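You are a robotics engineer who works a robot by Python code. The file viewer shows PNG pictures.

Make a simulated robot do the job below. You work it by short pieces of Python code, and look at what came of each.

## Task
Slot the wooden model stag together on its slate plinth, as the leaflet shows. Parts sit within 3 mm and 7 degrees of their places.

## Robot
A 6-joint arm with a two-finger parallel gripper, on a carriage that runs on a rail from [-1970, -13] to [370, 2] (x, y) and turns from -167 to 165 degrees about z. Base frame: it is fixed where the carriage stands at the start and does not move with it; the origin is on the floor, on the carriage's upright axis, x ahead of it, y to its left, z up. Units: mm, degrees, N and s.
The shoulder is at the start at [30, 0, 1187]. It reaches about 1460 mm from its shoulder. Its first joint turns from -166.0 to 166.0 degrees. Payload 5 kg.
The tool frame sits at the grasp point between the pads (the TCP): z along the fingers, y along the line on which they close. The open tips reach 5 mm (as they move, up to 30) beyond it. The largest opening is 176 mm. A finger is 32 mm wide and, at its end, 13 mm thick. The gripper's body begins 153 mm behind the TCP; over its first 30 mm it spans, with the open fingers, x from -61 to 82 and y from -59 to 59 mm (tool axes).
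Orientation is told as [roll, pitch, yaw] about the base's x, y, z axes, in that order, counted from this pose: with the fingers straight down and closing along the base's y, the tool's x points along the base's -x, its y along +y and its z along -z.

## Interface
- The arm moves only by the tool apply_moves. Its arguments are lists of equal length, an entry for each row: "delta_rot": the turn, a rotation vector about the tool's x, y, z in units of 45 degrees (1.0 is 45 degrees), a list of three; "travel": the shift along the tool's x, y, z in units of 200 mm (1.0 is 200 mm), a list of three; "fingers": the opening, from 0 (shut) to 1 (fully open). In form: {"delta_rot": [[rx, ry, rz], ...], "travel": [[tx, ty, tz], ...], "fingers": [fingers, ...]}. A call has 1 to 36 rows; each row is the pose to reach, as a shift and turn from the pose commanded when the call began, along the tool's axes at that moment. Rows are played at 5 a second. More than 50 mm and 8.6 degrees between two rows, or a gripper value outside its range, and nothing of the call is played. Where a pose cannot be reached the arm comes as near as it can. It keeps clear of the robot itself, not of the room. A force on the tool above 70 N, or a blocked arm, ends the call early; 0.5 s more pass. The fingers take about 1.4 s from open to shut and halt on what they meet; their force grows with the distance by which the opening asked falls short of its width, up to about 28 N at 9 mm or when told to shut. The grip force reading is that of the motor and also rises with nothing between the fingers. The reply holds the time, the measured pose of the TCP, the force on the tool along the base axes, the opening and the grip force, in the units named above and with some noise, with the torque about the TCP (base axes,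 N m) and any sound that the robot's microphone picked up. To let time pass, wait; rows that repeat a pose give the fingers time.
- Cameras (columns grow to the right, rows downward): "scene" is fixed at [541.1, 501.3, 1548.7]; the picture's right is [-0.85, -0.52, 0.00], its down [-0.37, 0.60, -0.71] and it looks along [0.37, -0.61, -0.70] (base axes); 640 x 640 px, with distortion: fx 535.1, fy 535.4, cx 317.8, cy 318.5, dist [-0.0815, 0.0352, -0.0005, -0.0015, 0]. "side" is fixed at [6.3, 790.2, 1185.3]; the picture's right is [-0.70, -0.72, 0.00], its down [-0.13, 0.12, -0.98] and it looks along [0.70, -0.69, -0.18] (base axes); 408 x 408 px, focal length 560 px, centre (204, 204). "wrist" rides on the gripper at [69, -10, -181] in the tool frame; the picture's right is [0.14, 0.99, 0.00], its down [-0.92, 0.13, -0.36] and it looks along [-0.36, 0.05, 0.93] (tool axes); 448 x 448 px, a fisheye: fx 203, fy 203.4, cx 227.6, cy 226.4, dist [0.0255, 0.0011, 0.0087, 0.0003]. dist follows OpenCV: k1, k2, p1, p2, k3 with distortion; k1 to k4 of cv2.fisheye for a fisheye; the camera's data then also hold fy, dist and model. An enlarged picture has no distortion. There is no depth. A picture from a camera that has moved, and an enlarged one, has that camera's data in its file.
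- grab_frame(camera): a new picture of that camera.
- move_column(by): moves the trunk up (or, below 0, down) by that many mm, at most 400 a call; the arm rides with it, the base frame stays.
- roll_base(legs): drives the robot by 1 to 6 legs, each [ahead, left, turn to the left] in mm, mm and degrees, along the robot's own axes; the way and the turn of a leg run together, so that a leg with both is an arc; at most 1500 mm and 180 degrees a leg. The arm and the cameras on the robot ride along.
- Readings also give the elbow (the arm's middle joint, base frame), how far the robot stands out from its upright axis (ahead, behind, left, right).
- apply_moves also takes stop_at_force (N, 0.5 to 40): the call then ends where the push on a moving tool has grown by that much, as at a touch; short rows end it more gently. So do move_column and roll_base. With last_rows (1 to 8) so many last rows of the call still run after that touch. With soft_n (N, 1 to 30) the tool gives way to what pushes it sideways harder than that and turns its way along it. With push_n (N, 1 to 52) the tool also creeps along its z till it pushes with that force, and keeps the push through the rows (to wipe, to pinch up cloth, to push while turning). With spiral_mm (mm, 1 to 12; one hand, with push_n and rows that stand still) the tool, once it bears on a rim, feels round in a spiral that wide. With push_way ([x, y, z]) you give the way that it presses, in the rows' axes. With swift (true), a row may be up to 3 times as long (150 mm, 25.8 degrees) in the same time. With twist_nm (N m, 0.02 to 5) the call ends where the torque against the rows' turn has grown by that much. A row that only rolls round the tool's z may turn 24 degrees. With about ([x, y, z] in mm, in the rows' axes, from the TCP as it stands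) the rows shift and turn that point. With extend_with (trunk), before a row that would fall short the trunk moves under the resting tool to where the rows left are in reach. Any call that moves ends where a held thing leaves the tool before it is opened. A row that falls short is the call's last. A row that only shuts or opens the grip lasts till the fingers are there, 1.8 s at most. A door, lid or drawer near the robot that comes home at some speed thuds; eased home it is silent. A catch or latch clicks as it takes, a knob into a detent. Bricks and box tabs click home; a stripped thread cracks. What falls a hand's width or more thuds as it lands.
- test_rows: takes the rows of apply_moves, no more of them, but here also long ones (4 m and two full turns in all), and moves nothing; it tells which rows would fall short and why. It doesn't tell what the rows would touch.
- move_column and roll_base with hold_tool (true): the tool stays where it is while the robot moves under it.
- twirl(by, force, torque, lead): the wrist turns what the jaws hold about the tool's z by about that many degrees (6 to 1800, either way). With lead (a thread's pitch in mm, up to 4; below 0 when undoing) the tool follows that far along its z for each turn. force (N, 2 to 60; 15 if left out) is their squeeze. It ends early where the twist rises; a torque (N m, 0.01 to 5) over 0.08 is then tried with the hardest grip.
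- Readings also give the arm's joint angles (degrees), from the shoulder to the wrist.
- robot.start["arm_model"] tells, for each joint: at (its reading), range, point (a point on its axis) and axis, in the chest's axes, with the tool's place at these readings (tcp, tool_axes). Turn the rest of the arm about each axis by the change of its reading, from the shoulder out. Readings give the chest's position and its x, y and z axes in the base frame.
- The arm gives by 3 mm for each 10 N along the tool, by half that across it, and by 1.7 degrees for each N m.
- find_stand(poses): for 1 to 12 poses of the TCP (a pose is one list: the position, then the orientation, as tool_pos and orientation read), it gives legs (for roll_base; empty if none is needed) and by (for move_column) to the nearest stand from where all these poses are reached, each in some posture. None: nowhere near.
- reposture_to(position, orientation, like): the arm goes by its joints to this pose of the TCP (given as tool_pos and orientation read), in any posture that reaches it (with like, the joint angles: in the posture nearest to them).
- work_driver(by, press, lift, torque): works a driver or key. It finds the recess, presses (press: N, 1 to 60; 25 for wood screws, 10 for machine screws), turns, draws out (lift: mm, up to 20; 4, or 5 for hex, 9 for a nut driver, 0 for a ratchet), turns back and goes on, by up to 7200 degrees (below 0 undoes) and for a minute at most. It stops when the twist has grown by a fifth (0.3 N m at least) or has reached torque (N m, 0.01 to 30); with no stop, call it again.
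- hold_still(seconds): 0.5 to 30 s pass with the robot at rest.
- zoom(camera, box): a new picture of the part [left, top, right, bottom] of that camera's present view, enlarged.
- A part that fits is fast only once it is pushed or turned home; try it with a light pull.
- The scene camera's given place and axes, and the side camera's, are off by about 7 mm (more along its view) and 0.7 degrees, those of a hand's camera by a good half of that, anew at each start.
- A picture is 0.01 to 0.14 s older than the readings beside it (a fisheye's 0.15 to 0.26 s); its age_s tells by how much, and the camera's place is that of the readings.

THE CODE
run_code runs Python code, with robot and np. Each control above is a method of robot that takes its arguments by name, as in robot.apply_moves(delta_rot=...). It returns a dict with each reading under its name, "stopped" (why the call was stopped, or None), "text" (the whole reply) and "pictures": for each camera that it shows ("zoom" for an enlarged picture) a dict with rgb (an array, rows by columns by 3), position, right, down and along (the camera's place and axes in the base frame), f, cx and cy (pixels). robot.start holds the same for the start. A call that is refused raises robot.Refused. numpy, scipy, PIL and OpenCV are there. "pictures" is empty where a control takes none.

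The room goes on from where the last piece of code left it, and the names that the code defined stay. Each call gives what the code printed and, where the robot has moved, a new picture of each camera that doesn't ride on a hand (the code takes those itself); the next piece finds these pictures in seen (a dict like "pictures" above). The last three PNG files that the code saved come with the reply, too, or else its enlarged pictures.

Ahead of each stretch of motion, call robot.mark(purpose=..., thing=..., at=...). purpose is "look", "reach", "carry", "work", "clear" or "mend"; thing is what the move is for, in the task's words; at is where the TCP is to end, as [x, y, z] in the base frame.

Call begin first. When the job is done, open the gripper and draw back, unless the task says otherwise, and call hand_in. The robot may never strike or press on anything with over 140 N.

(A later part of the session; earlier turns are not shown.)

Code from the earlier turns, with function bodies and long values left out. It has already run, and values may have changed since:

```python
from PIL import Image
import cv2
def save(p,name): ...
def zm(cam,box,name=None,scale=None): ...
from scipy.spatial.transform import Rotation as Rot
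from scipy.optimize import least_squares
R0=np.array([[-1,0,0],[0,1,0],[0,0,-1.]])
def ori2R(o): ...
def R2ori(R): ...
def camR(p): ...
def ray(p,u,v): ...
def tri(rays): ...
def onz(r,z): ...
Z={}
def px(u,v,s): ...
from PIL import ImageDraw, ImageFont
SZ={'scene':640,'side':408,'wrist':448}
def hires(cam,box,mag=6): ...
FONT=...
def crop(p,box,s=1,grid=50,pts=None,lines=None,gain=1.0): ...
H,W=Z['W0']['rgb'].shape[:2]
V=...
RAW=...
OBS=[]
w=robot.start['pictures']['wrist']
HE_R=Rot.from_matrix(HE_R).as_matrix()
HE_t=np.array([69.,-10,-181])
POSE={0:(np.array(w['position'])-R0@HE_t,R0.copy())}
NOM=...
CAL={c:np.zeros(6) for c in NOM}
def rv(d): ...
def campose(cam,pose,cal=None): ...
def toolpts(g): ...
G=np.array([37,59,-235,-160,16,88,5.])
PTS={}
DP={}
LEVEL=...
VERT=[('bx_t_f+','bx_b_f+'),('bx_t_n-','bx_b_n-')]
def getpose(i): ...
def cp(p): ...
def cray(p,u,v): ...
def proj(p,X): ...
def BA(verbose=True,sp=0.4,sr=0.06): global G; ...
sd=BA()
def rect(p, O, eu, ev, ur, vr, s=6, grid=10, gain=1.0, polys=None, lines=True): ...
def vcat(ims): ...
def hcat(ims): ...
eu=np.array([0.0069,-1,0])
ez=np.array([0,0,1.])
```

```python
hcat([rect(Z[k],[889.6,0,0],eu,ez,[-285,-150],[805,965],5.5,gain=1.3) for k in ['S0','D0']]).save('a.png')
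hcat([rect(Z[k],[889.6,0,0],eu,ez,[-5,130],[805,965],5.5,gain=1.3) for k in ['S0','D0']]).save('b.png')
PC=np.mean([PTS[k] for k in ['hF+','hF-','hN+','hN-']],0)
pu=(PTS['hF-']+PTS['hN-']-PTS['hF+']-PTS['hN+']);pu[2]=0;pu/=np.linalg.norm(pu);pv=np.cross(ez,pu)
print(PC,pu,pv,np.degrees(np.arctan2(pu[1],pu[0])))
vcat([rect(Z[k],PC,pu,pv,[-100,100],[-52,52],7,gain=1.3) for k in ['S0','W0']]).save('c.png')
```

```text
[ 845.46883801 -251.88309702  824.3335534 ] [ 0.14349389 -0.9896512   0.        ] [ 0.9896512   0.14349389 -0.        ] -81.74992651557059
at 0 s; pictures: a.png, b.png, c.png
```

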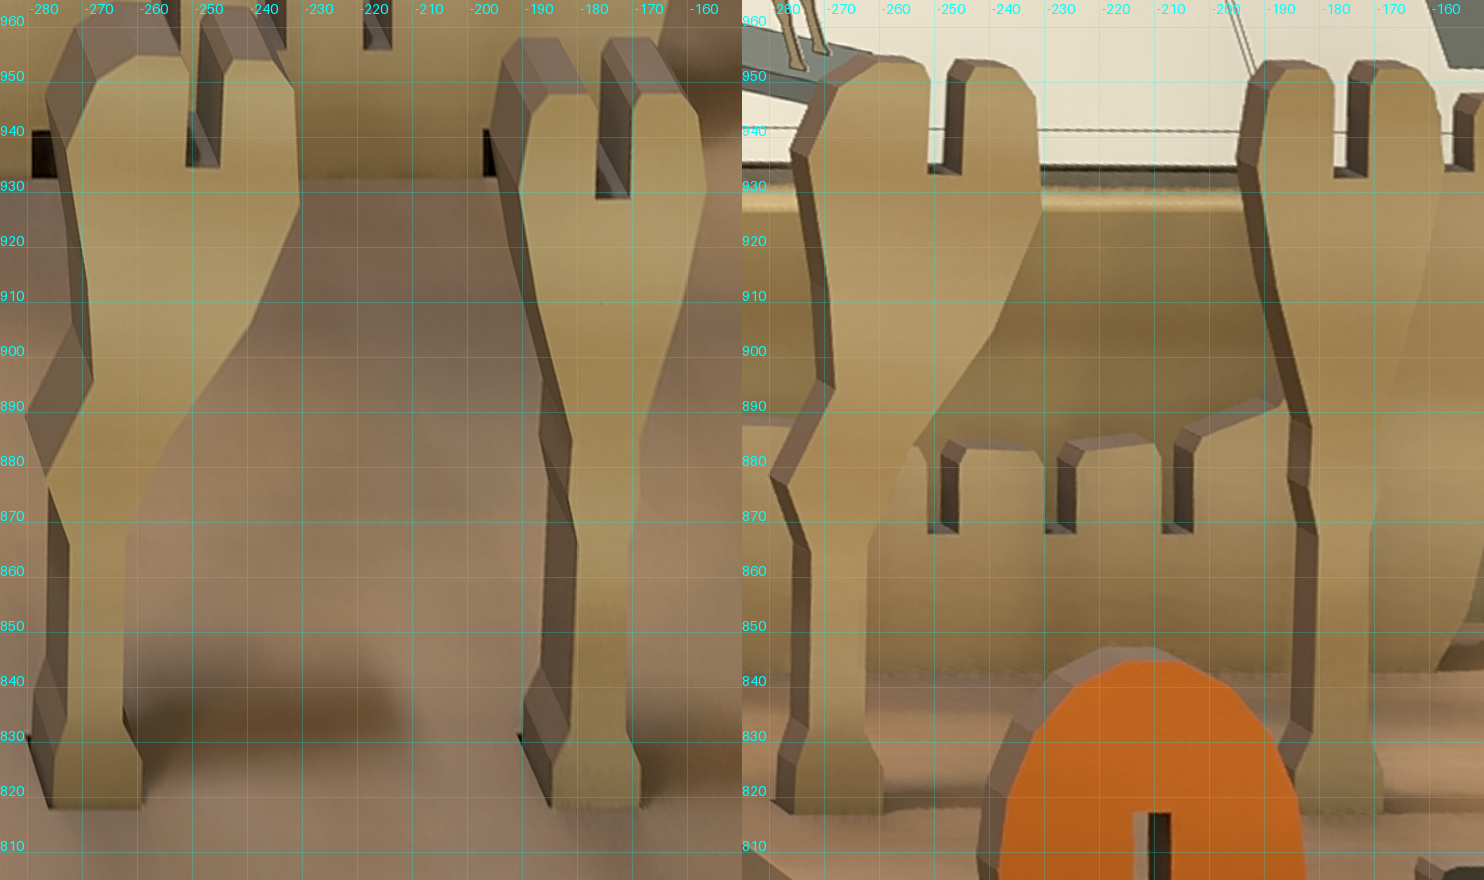

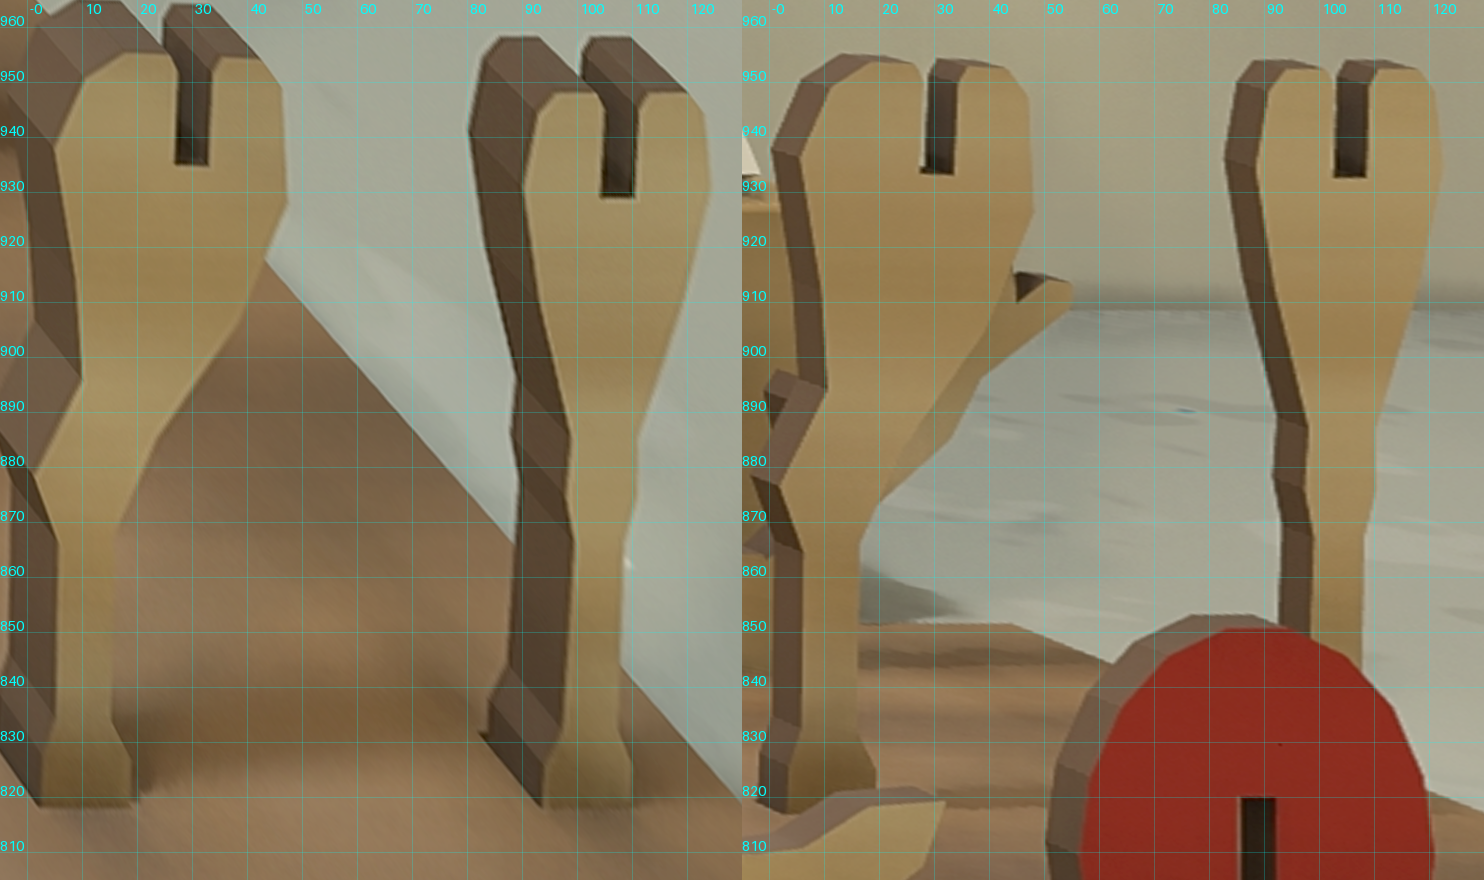

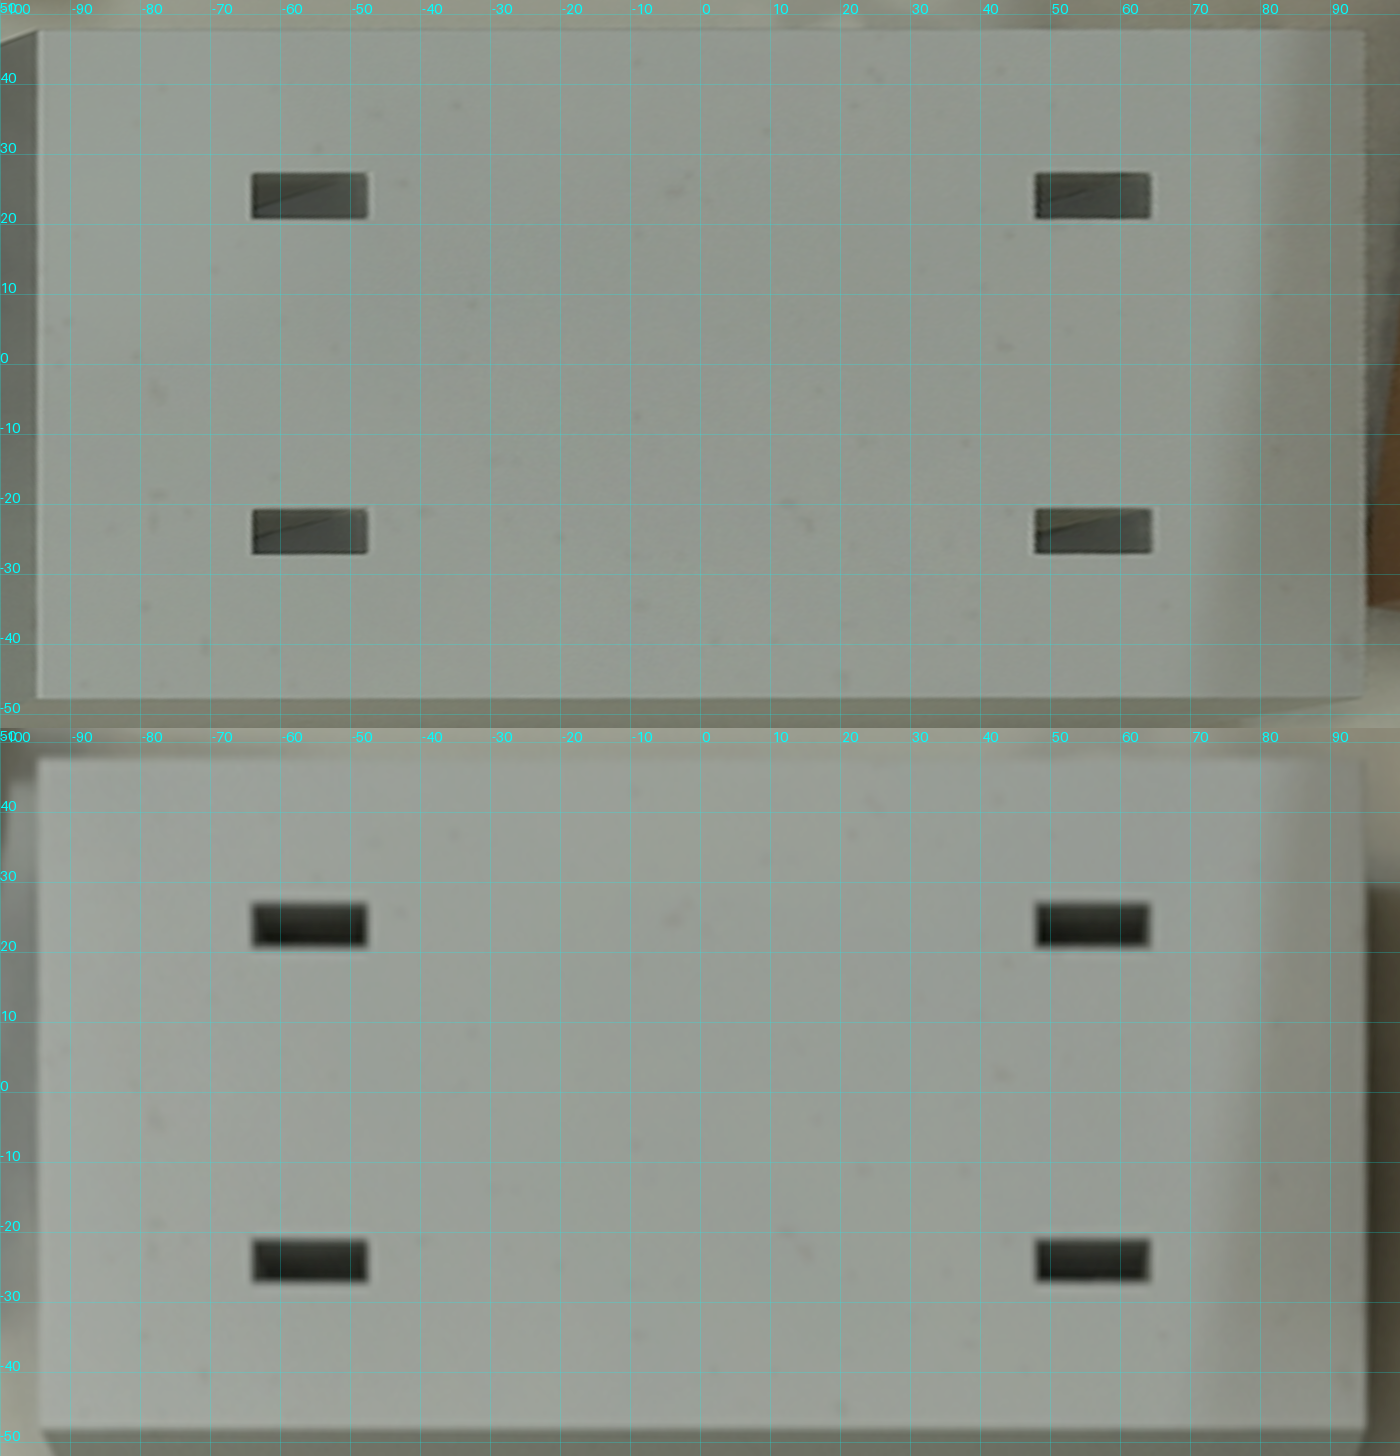

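```python
CMD={'p':np.array([646.5,-301.5,1087.8]),'R':R0.copy(),'f':176.}
LOG=[]
def RY(yaw,tilt=(0,0,0)): return rv(tilt)@ori2R([0,0,yaw])
def plan(wps,acc=500.,wmax=40.):
    # wps: dicts p,R,f(mm),v(mm/s on the way to it),b(blend radius)
    P=[np.r_[CMD['p'],0,0,0,CMD['f']]];Vs=[];Bs=[0];Rc=CMD['R']
    for w in wps:
        q=P[-1].copy()
        if 'p' in w:q[:3]=w['p']
        if 'R' in w:q[3:6]=np.degrees(Rot.from_matrix(Rc.T@w['R']).as_rotvec())
        if 'f' in w:q[6]=w['f']
        P.append(q);Vs.append(w.get('v',220));Bs.append(w.get('b',0))
    Bs[-1]=0;L=[max(np.linalg.norm((b-a)[:3]),1e-6) for a,b in zip(P,P[1:])]
    S=[];VV=[]
    fr=lambda i,j:min(Bs[j]/L[i],0.5 if (Bs[i]>0 and Bs[i+1]>0) else 1.0)
    for i in range(len(L)):
        a=P[i]+(P[i+1]-P[i])*fr(i,i);b=P[i+1]-(P[i+1]-P[i])*fr(i,i+1)
        for t in np.linspace(0,1,80,endpoint=False):S.append(a+(b-a)*t);VV.append(Vs[i])
        if i<len(L)-1 and Bs[i+1]>0:
            c=P[i+1]+(P[i+2]-P[i+1])*fr(i+1,i+1)
            for t in np.linspace(0,1,60,endpoint=False):S.append((1-t)**2*b+2*t*(1-t)*P[i+1]+t*t*c);VV.append(Vs[i]*(1-t)+Vs[i+1]*t)
    S.append(P[-1]);VV.append(Vs[-1]);S=np.array(S);v=np.array(VV,float);d=np.diff(S,axis=0)
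    ds=np.maximum.reduce([np.linalg.norm(d[:,:3],axis=1),np.linalg.norm(d[:,3:6],axis=1)*v[:-1]/wmax,np.abs(d[:,6])*v[:-1]/120.,np.full(len(d),1e-9)])
    v[0]=0;v[-1]=0
    for i in range(len(ds)):v[i+1]=min(v[i+1],np.sqrt(v[i]**2+2*acc*ds[i]))
    for i in range(len(ds)-1,-1,-1):v[i]=min(v[i],np.sqrt(v[i+1]**2+2*acc*ds[i]))
    T=np.r_[0,np.cumsum(2*ds/np.maximum(v[1:]+v[:-1],1e-9))];n=max(1,int(np.ceil(T[-1]/0.2)))
    return np.array([[np.interp(T[-1]*k/n,T,S[:,j]) for j in range(7)] for k in range(1,n+1)])
def rowsof(Q):
    return dict(delta_rot=(Q[:,3:6]/45).tolist(),travel=((Q[:,:3]-CMD['p'])@CMD['R']/200).tolist(),fingers=np.clip(Q[:,6]/176,0,1).tolist())
def brief(r):
    print('t',r['t'],'pos',r['tool_pos'],'ori',r['orientation'],'F',r['wrist_force'],'M',r['moment'],'w',r['gripper_width'],'g',r['grasp_force'],'stop',r['stopped'],'| cmd',CMD['p'].round(2),R2ori(CMD['R']).round(2))
    ex={k:v for k,v in r.items() if k not in robot.start}
    if ex:print('   ',ex)
def play(Q,**kw):
    global last
    r=robot.apply_moves(**rowsof(Q),**kw);last=r
    CMD['p']=Q[-1,:3].copy();CMD['R']=CMD['R']@rv(Q[-1,3:6]);CMD['f']=Q[-1,6]
    LOG.append(({k:np.copy(v) for k,v in CMD.items()},{k:v for k,v in r.items() if k!='pictures'}))
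    brief(r);return r
def go(wps,acc=500.,**kw): return play(plan(wps,acc),**kw)
RACKYAW=-89.6
Q=plan([dict(p=[850,-135,1055],R=RY(-80),f=40,b=50),dict(p=[890.4,-102.8,1005],R=RY(RACKYAW),f=26)])
print(len(Q));print(robot.test_rows(**rowsof(Q))['text'])
robot.mark(purpose='reach',thing='first front leg',at=[890.4,-102.8,950])
r=play(Q);print(r['text']);print(r['pictures'].keys())
```

```text
14
every row is in reach
t 3.5 pos [890.7, -103.0, 1005.1] ori [-0.1, 0.0, -89.7] F [0.2, 0.5, -0.2] M [-0.02, 0.02, -0.02] w 25.3 g 0.1 stop None | cmd [ 890.4 -102.8 1005. ] [  0.    0.  -89.6]
    {"joints allow a turn about the tool's z of": [90.0, -250.0]}
t: 3.5
tool_pos: [890.7, -103.0, 1005.1]
orientation: [-0.1, 0.0, -89.7]
wrist_force: [0.2, 0.5, -0.2]
moment: [-0.02, 0.02, -0.02]
gripper_width: 25.3
grasp_force: 0.1
joint angles: [6.8, 44.5, 0.0, 87.4, 0.0, 48.2, 82.9]
elbow: [514.3, -58.6, 1620.7]
joints allow a turn about the tool's z of: [90.0, -250.0]
trunk travel left (down, up): [-154.0, 196.0]
robot x, y, heading: [1.9, -4.0, 0.1]
stands out: [953.0, 2201.0, 353.0, 247.0]
chest position: [-0.1, -1.3, 1187.0]
chest axes: [[1.0, 0.0, -0.0001], [0.0, 1.0, -0.0001], [0.0001, 0.0001, 1.0]]
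dict_keys([])
at 3 s; pictures: scene, side
```

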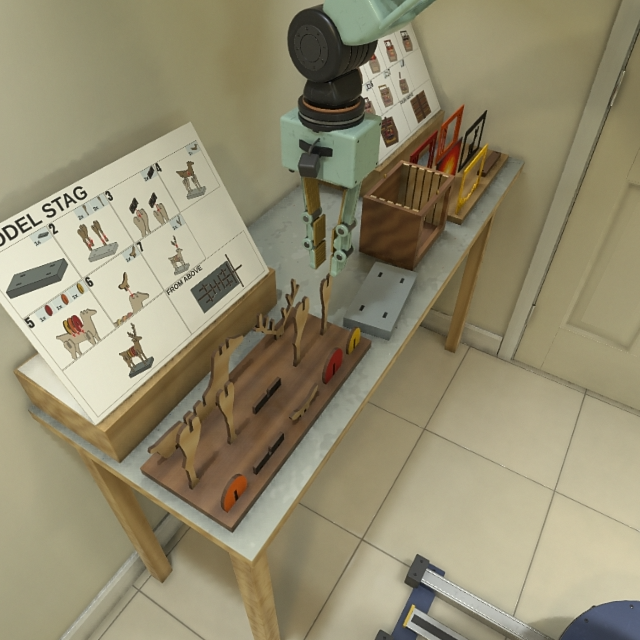

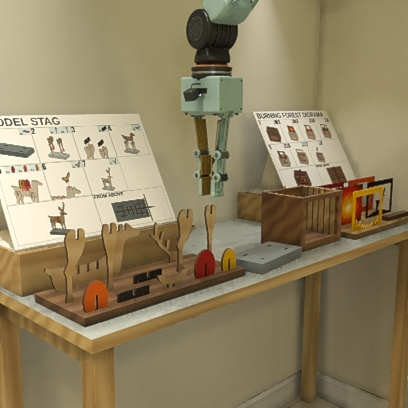

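```python
def rawpx(cam,X,pose=None):
    t,R=campose(cam,pose);c=(np.atleast_2d(np.asarray(X,float))-t)@R;p=robot.start['pictures'][cam]
    K=np.array([[p['f'],0,p['cx']],[0,p.get('fy',p['f']),p['cy']],[0,0,1]])
    if cam=='wrist':return cv2.fisheye.projectPoints(c[None],np.zeros(3),np.zeros(3),K,np.array(p['dist']))[0].reshape(-1,2)
    return cv2.projectPoints(c,np.zeros(3),np.zeros(3),K,np.array(p.get('dist',np.zeros(5))))[0].reshape(-1,2)
def newpose():
    global PI
    w=robot.grab_frame(camera='wrist')['pictures']['wrist']
    R=Rot.from_matrix(camR(w)@HE_R.T).as_matrix();P=np.array(w['position'])-R@HE_t
    PI=max(POSE)+1;POSE[PI]=(P,R);print('pose',PI,'from cam',P.round(2),R2ori(R).round(2),'read',last['tool_pos'],last['orientation']);return w
def shot(key,cam,X,mag=6,m=3):
    uv=rawpx(cam,X,getpose(PI));n=SZ[cam]
    box=np.clip(np.r_[uv.min(0)-m,uv.max(0)+m],0,n);p=hires(cam,box,mag);p['pose']=PI;Z[key]=p;return p
def full(p,s=1,grid=50,**k): return crop(p,[0,0,p['rgb'].shape[1],p['rgb'].shape[0]],s,grid,**k)
w=newpose()
P,R=getpose(PI)
box=np.array([P+R@np.array(v) for v in [(-45,60,-235),(45,60,-235),(45,-60,-235),(0,0,90),(0,50,30),(0,-50,30)]])
tp=toolpts(G);TP=np.array([P+R@np.array(tp[k]) for k in ['T:sTL','T:sTR','T:sBL','T:sBR']])
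a=shot('S1','scene',box);b=shot('D1','side',box)
hcat([full(a,1.2,pts=proj(a,TP)),full(b,1.5,pts=proj(b,TP))]).save('a.png')
Z['W1']=hires('wrist',[130,110,350,340],mag=4.5);Z['W1']['pose']=PI
full(Z['W1'],1.2,pts=proj(Z['W1'],np.array(list(PTS.values())))).save('b.png')
Image.fromarray(w['rgb']).resize((896,896),Image.LANCZOS).save('c.png')
```

```text
pose 1 from cam [ 891.33 -103.34 1005.55] [ -0.13  -0.06 -89.79] read [890.7, -103.0, 1005.1] [-0.1, 0.0, -89.7]
at 3 s; pictures: a.png, b.png, c.png
```

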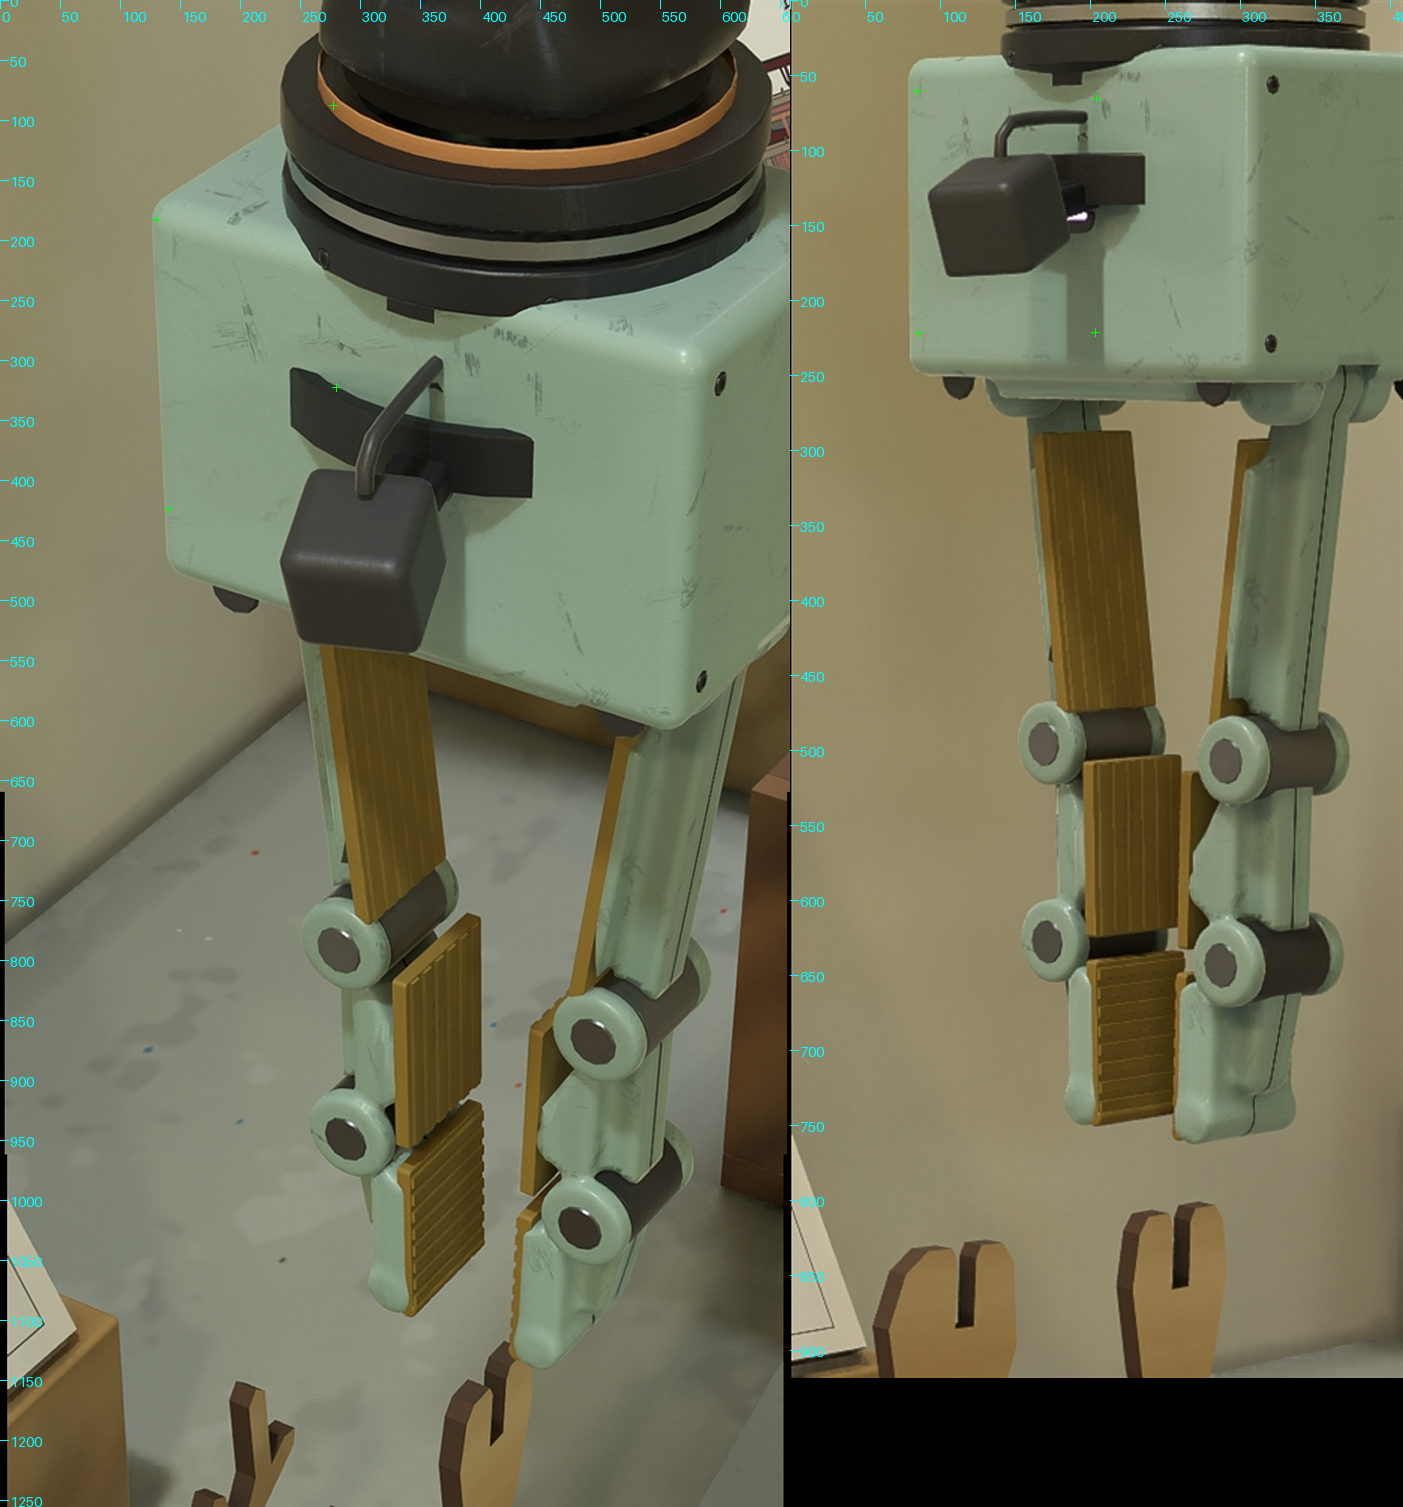

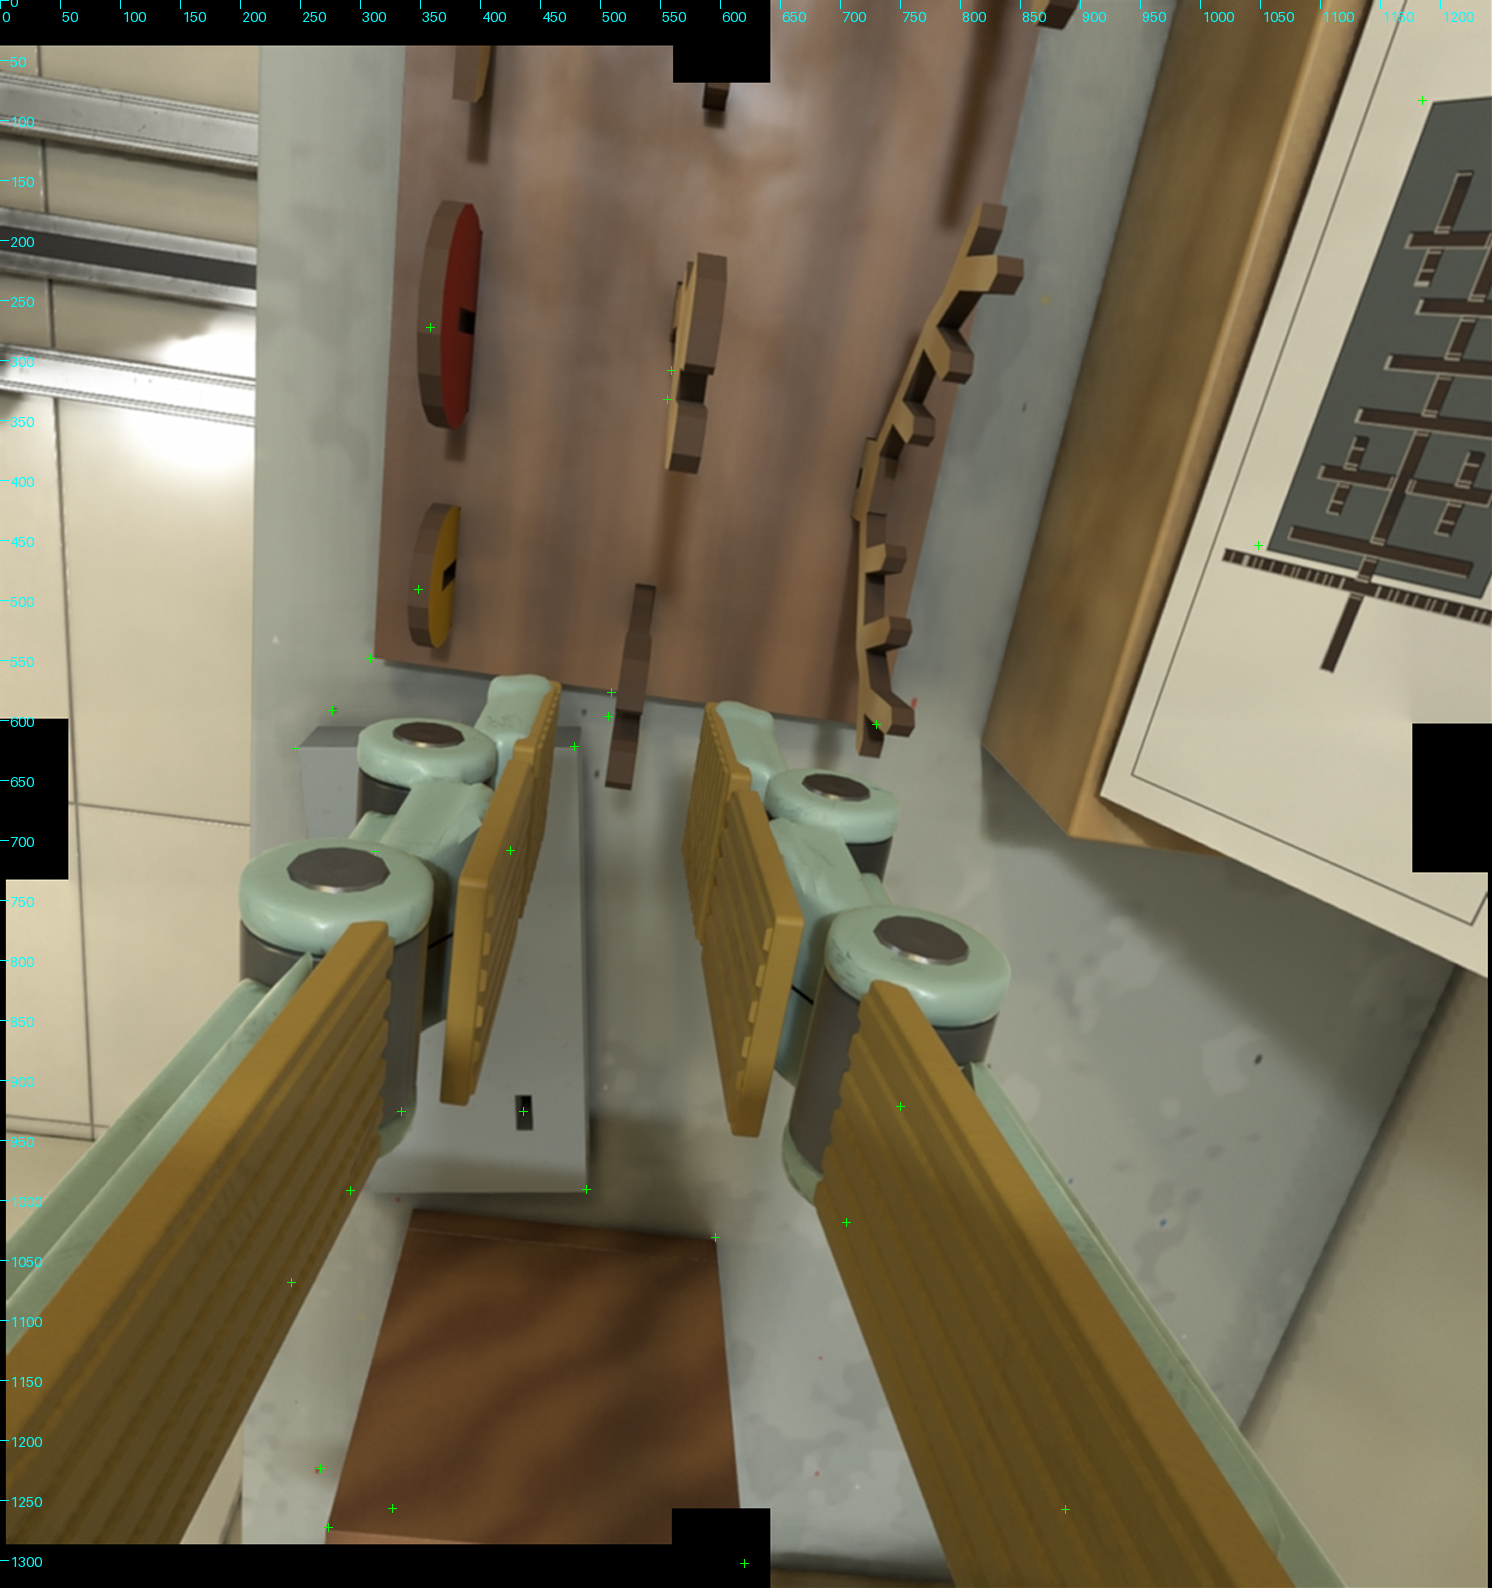

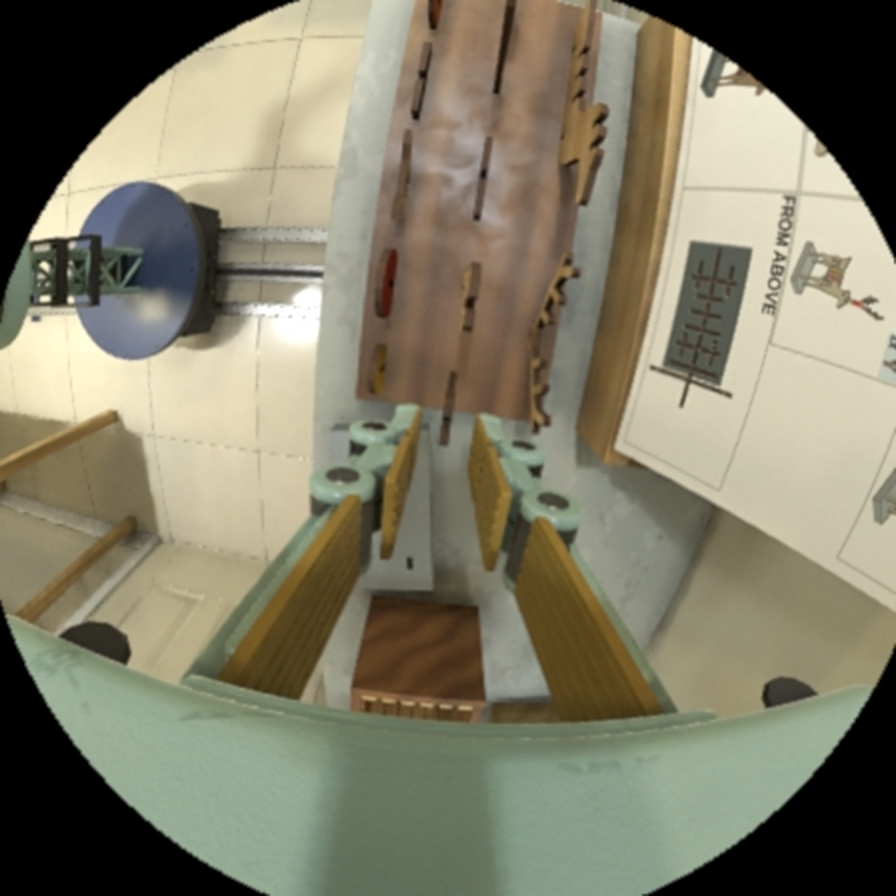

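```python
def toolpts(g):
    a,b,z1,z2,px_,py_,pz=g
    return {'T:sTL':[-a,b,z1],'T:sTR':[a,b,z1],'T:sBL':[-a,b,z2],'T:sBR':[a,b,z2],'T:mTL':[-a,-b,z1],'T:mTR':[a,-b,z1],'T:mBL':[-a,-b,z2],'T:mBR':[a,-b,z2],
     'T:p-n':[px_,-py_,pz],'T:p-f':[-px_,-py_,pz],'T:p+n':[px_,py_,pz],'T:p+f':[-px_,py_,pz]}
def blob(p,uv,r=14):
    g=p['rgb'].astype(float).mean(2);u,v=uv
    for it in range(3):
        x,y=int(round(u)),int(round(v))
        if x<r or y<r or x+r>=g.shape[1] or y+r>=g.shape[0]:return None
        a=g[y-r:y+r+1,x-r:x+r+1];bg=np.median(a);lo=np.percentile(a,3)
        if bg-lo<25:return None
        w=np.clip((bg-a)/(bg-lo)*2.5-0.75,0,1);yy,xx=np.mgrid[-r:r+1,-r:r+1];u=x+(w*xx).sum()/w.sum();v=y+(w*yy).sum()/w.sum()
    return u,v
def screws(tag,side='m'):
    P,R=getpose(PI);tp=toolpts(G);ks=['T:'+side+k for k in ['TL','TR','BL','BR']];TP=np.array([P+R@np.array(tp[k]) for k in ks])
    for c in ['scene','side']:
        key=tag+c;p=shot(key,c,TP)
        for k,uv in zip(ks,proj(p,TP)):
            q=blob(p,uv)
            if q:OBS.append((k,key,q[0],q[1],0.7));print(c,k,np.round(np.array(q)-uv,1),end='; ')
        print()
screws('scr1')
for k,(u,v) in {'rk_t_n-':(373,658),'cN+':(299,747),'cF+':(581,747),'cF-':(589,1191),'hF-':(524,1112.5),'bx_b_f+':(716,1240),'bx_t_n+':(328,1531),'sp1':(319,1469),'lf1':(1433,102),'lf2':(1267,549)}.items():OBS.append((k,'W1',u/1.2,v/1.2,1.0))
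OBS+=[('sp7','W1',1258/1.2,1059/1.2,1.),('sp7','W0',1116/1.6,1177/1.6,1.),('sp8','W1',1024/1.2,407/1.2,1.),('sp8','S0',500+460/1.5,800+551/1.5,1.),('sp9','W1',1163/1.2,1223/1.2,1.),('sp9','W0',920/1.6,1140/1.6,1.),('sp9','D0',780+864/2,170+431/2,1.)]
sd=BA();print(DP)
def sheet(items,r=16,s=6,cols=7):
    ims=[]
    for n,k,u,v in items:
        l,t=int(u)-r,int(v)-r;im=crop(Z[k],[l,t,l+2*r,t+2*r],s,0,pts=[(u,v)],gain=1.3);ImageDraw.Draw(im).text((2,2),n+' '+k,fill=(255,255,0),font=FONT);ims.append(im)
    return vcat([hcat(ims[i:i+cols]) for i in range(0,len(ims),cols)])
sheet([o[:4] for o in OBS if Z[o[1]]['pose']==1 or o[0].startswith('T:')]).save('a.png')
for n in ['L4l','L4r','L1l','hF-','hN+','rk_t_n-','rk_t_n+']: print(n,PTS[n].round(1),sd[3][n].round(1))
```

```text
scene T:mTL [16.3  6.7]; scene T:mTR [6.6 6.4]; scene T:mBL [8.9 8.9]; scene T:mBR [6.1 5.9]; 
side T:mTL [4.  3.5]; side T:mTR [4.2 3.3]; side T:mBL [3.9 3.3]; side T:mBR [4.2 3.2]; 
rms 9.21 n 142
  big T:mTL scr1scene [-12.3  -0.5]
  big T:mTR scr1scene [2.2 0.6]
  big T:mBL scr1scene [-2.5 -4.1]
  big sp1 W1 [ -20.8 -153. ]
scene [-3.51  3.46 -5.27 -0.38  0.36  0.39] sd [1.04 1.46 1.47 0.04 0.05 0.07]
side [ 1.21 -1.2   1.59 -0.02  0.33 -0.23] sd [2.   2.15 1.2  0.03 0.05 0.07]
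wrist [ 3.58  2.42  4.07 -0.75 -0.1  -0.14] sd [0.28 0.33 0.89 0.07 0.06 0.06]
G [  31.    60.  -224.5 -165.5   15.8   88.5    4.8]
{0: array([ 0.47774206, -0.19270968,  0.60388046,  0.05917907,  0.00067549, -0.06403158]), 1: array([-0.46274744,  0.1824388 , -0.57617905,  0.0170895 , -0.03175303,  0.00294673])}
L4l [888.5 -99.6 933.8] [0.6 0.5 0.9]
L4r [ 888.5 -105.5  933.9] [0.6 0.5 0.9]
L1l [890.  251.4 933.3] [0.8 1.  1. ]
hF- [ 877.8 -303.8  824.5] [0.6 0.6 1. ]
hN+ [ 814.5 -199.9  824.4] [0.5 0.5 1. ]
rk_t_n- [ 807.3 -131.7  816.6] [0.5 0.5 1. ]
rk_t_n+ [804.7 291.7 816.6] [0.8 1.1 1. ]
at 3 s; pictures: a.png
```

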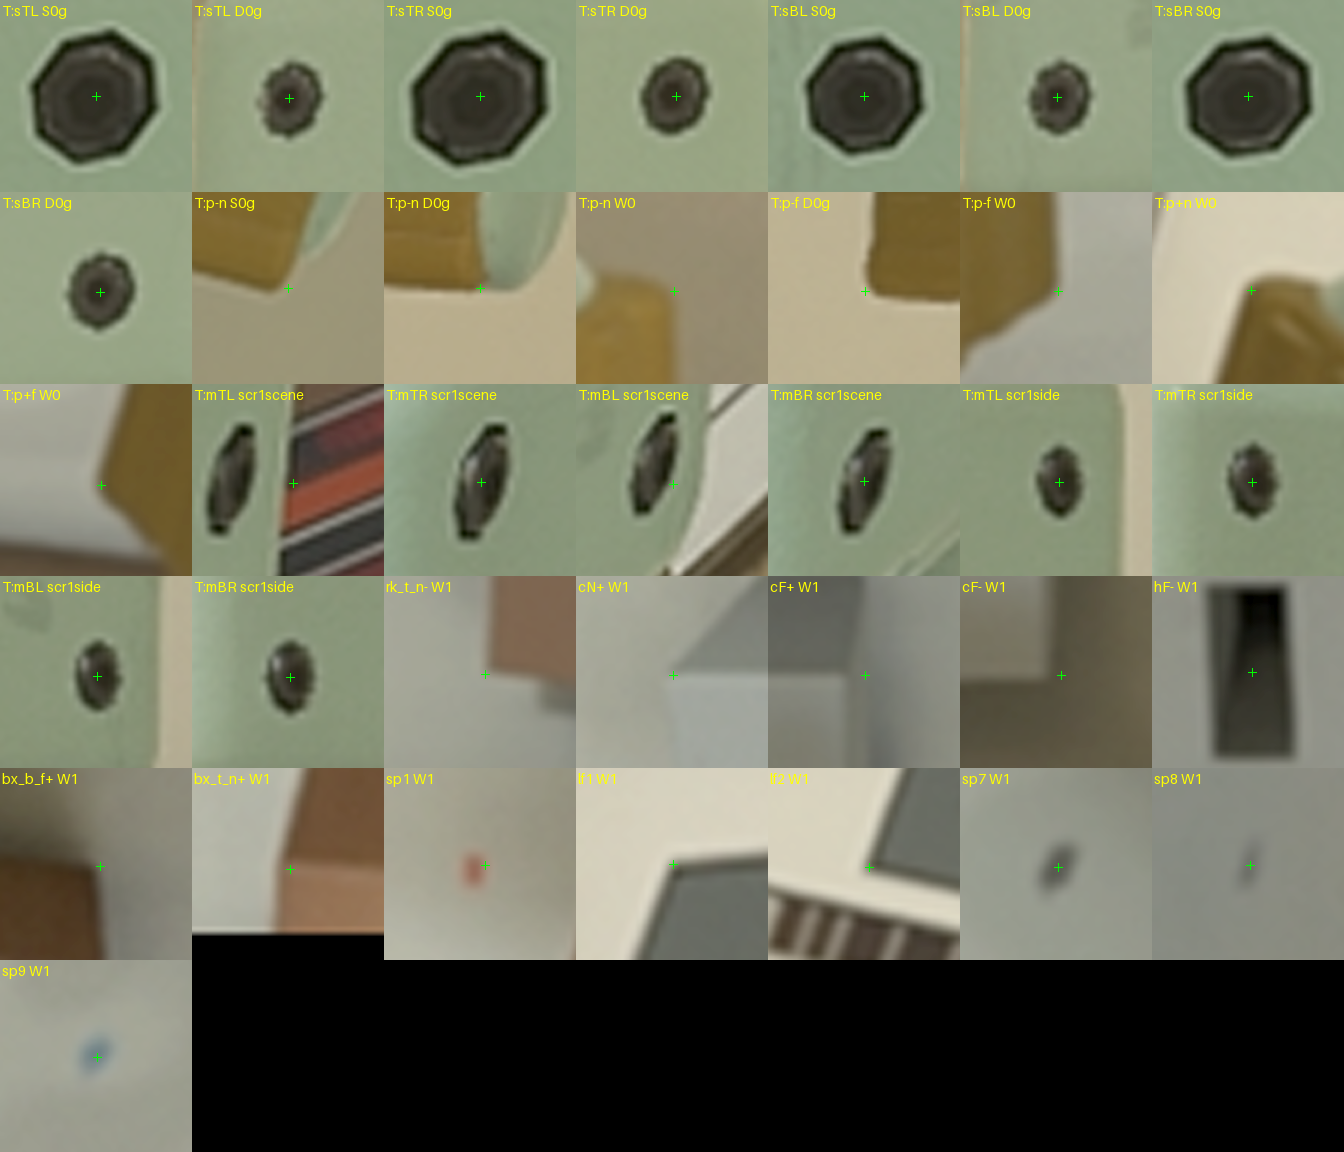

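```python
fix={('sp1','W1'):(-1.5,.7),('T:mTL','scr1scene'):(-10.2,-.7),('T:mBL','scr1scene'):(-3.3,-3.2),('cF+','W1'):(-2.7,0),('cF-','W1'):(-2.2,.7),('bx_b_f+','W1'):(-.7,0),('bx_t_n+','W1'):(-1.7,-1.3),('T:p-n','W0'):(-.3,-1.5),('T:p+n','W0'):(0,-2)}
for i,o in enumerate(OBS):
    if o[:2] in fix:
        d=fix[o[:2]];OBS[i]=('sp2' if o[0]=='sp1' else o[0],o[1],o[2]+d[0],o[3]+d[1],o[4])
def blob(p,uv,r=16):
    g=p['rgb'].astype(float)[...,1];x,y=int(round(uv[0])),int(round(uv[1]))
    if x<r or y<r or x+r>=g.shape[1] or y+r>=g.shape[0]:return None
    a=cv2.resize(g[y-r:y+r+1,x-r:x+r+1],None,fx=4,fy=4,interpolation=cv2.INTER_CUBIC);bg=np.percentile(a,65);lo=np.percentile(a,2)
    if bg-lo<30:return None
    from scipy import ndimage as ni
    m=ni.binary_fill_holes(ni.binary_closing(a<lo+0.6*(bg-lo),iterations=3));lab,n=ni.label(m);best=None
    for j in range(1,n+1):
        yy,xx=np.nonzero(lab==j)
        if len(xx)<250 or min(xx.min(),yy.min())<5 or max(xx.max(),yy.max())>a.shape[0]-6:continue
        c=np.array([(xx.mean()+.5)/4-.5-r,(yy.mean()+.5)/4-.5-r])
        if best is None or np.linalg.norm(c)<np.linalg.norm(best):best=c
    return None if best is None else (x+best[0],y+best[1])
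for i,o in enumerate(OBS):
    if o[0][:3] in('T:s','T:m'):
        q=blob(Z[o[1]],o[2:4])
        if q: OBS[i]=(o[0],o[1],q[0],q[1],0.6)
        else: print('no blob',o)
    if o[0][:3]=='T:p': OBS[i]=o[:4]+(2.0,)
POSE[0]=(np.array([646.3,-301.5,1087.8]),R0.copy())
POSE[1]=(np.array([890.8,-103.05,1005.2]),ori2R([-0.07,-0.02,-89.7]))
LEVEL[2]+=['sp7','sp8','sp9']
sd=BA(sp=0.3,sr=0.05);print(DP)
for n in ['L4l','L4r','L3l','L3r','L2l','L2r','L1l','L1r','hF-','hN+','rk_t_n-','rk_t_n+']: print(n,PTS[n].round(2),sd[3][n].round(1))
zr=PTS['rk_t_n-'][2]
for k,(v,a,b) in {'L1':('A',460,856),'L2':('A',812,437),'L3':('B',881,783),'L4':('B',1121,498),'bar2':('C',68,764),'bar1':('C',74,1314)}.items():
    n,l,t,s=V[v];print(k,onz(cray(Z[n],l+a/s,t+b/s),zr).round(2))
P,R=getpose(1)
hcat([rect(Z[k],P+R[:,0]*16,-R[:,1],-R[:,2],[-55,55],[-35,90],6,gain=1.2) for k in ['S1','D1']]).save('a.png')
```

```text
rms 0.39 n 142
scene [-3.47  2.82 -5.2  -0.33  0.35  0.38] sd [0.93 1.17 1.37 0.04 0.04 0.07]
side [ 1.63 -1.74  1.55 -0.    0.33 -0.22] sd [1.69 1.86 1.14 0.03 0.04 0.07]
wrist [ 3.15  2.55  4.29 -0.74 -0.07 -0.13] sd [0.33 0.36 0.89 0.06 0.06 0.07]
G [  31.    59.5 -224.2 -165.3   15.9   88.3    4.8]
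{0: array([ 0.08898101, -0.03392701,  0.14719326,  0.04774517, -0.00944782, -0.07581808]), 1: array([-0.08456099,  0.03136069, -0.13841148,  0.00346806,  0.00659079,  0.05069919])}
L4l [888.31 -99.39 933.87] [0.5 0.5 0.9]
L4r [ 888.27 -105.22  934.01] [0.5 0.5 0.9]
L3l [891.61 -28.08 933.58] [0.5 0.5 0.9]
L3r [891.65 -34.   933.67] [0.5 0.5 0.9]
L2l [886.84 179.72 933.6 ] [0.7 0.8 1. ]
L2r [887.16 173.33 933.47] [0.7 0.7 1. ]
L1l [890.03 251.21 933.31] [0.8 0.8 1. ]
L1r [890.1  244.98 933.17] [0.8 0.8 1. ]
hF- [ 877.74 -303.34  824.57] [0.4 0.5 0.9]
hN+ [ 814.34 -199.43  824.57] [0.4 0.5 0.9]
rk_t_n- [ 807.28 -131.61  816.69] [0.4 0.4 1. ]
rk_t_n+ [804.8  291.62 816.74] [0.7 0.9 1. ]
L1 [889.61 276.49 816.69]
L2 [890.33 184.93 816.69]
L3 [891.38  -2.95 816.69]
L4 [891.98 -94.53 816.69]
bar2 [890.61 117.67 816.69]
bar1 [824.09 205.6  816.69]
at 3 s; pictures: a.png
```

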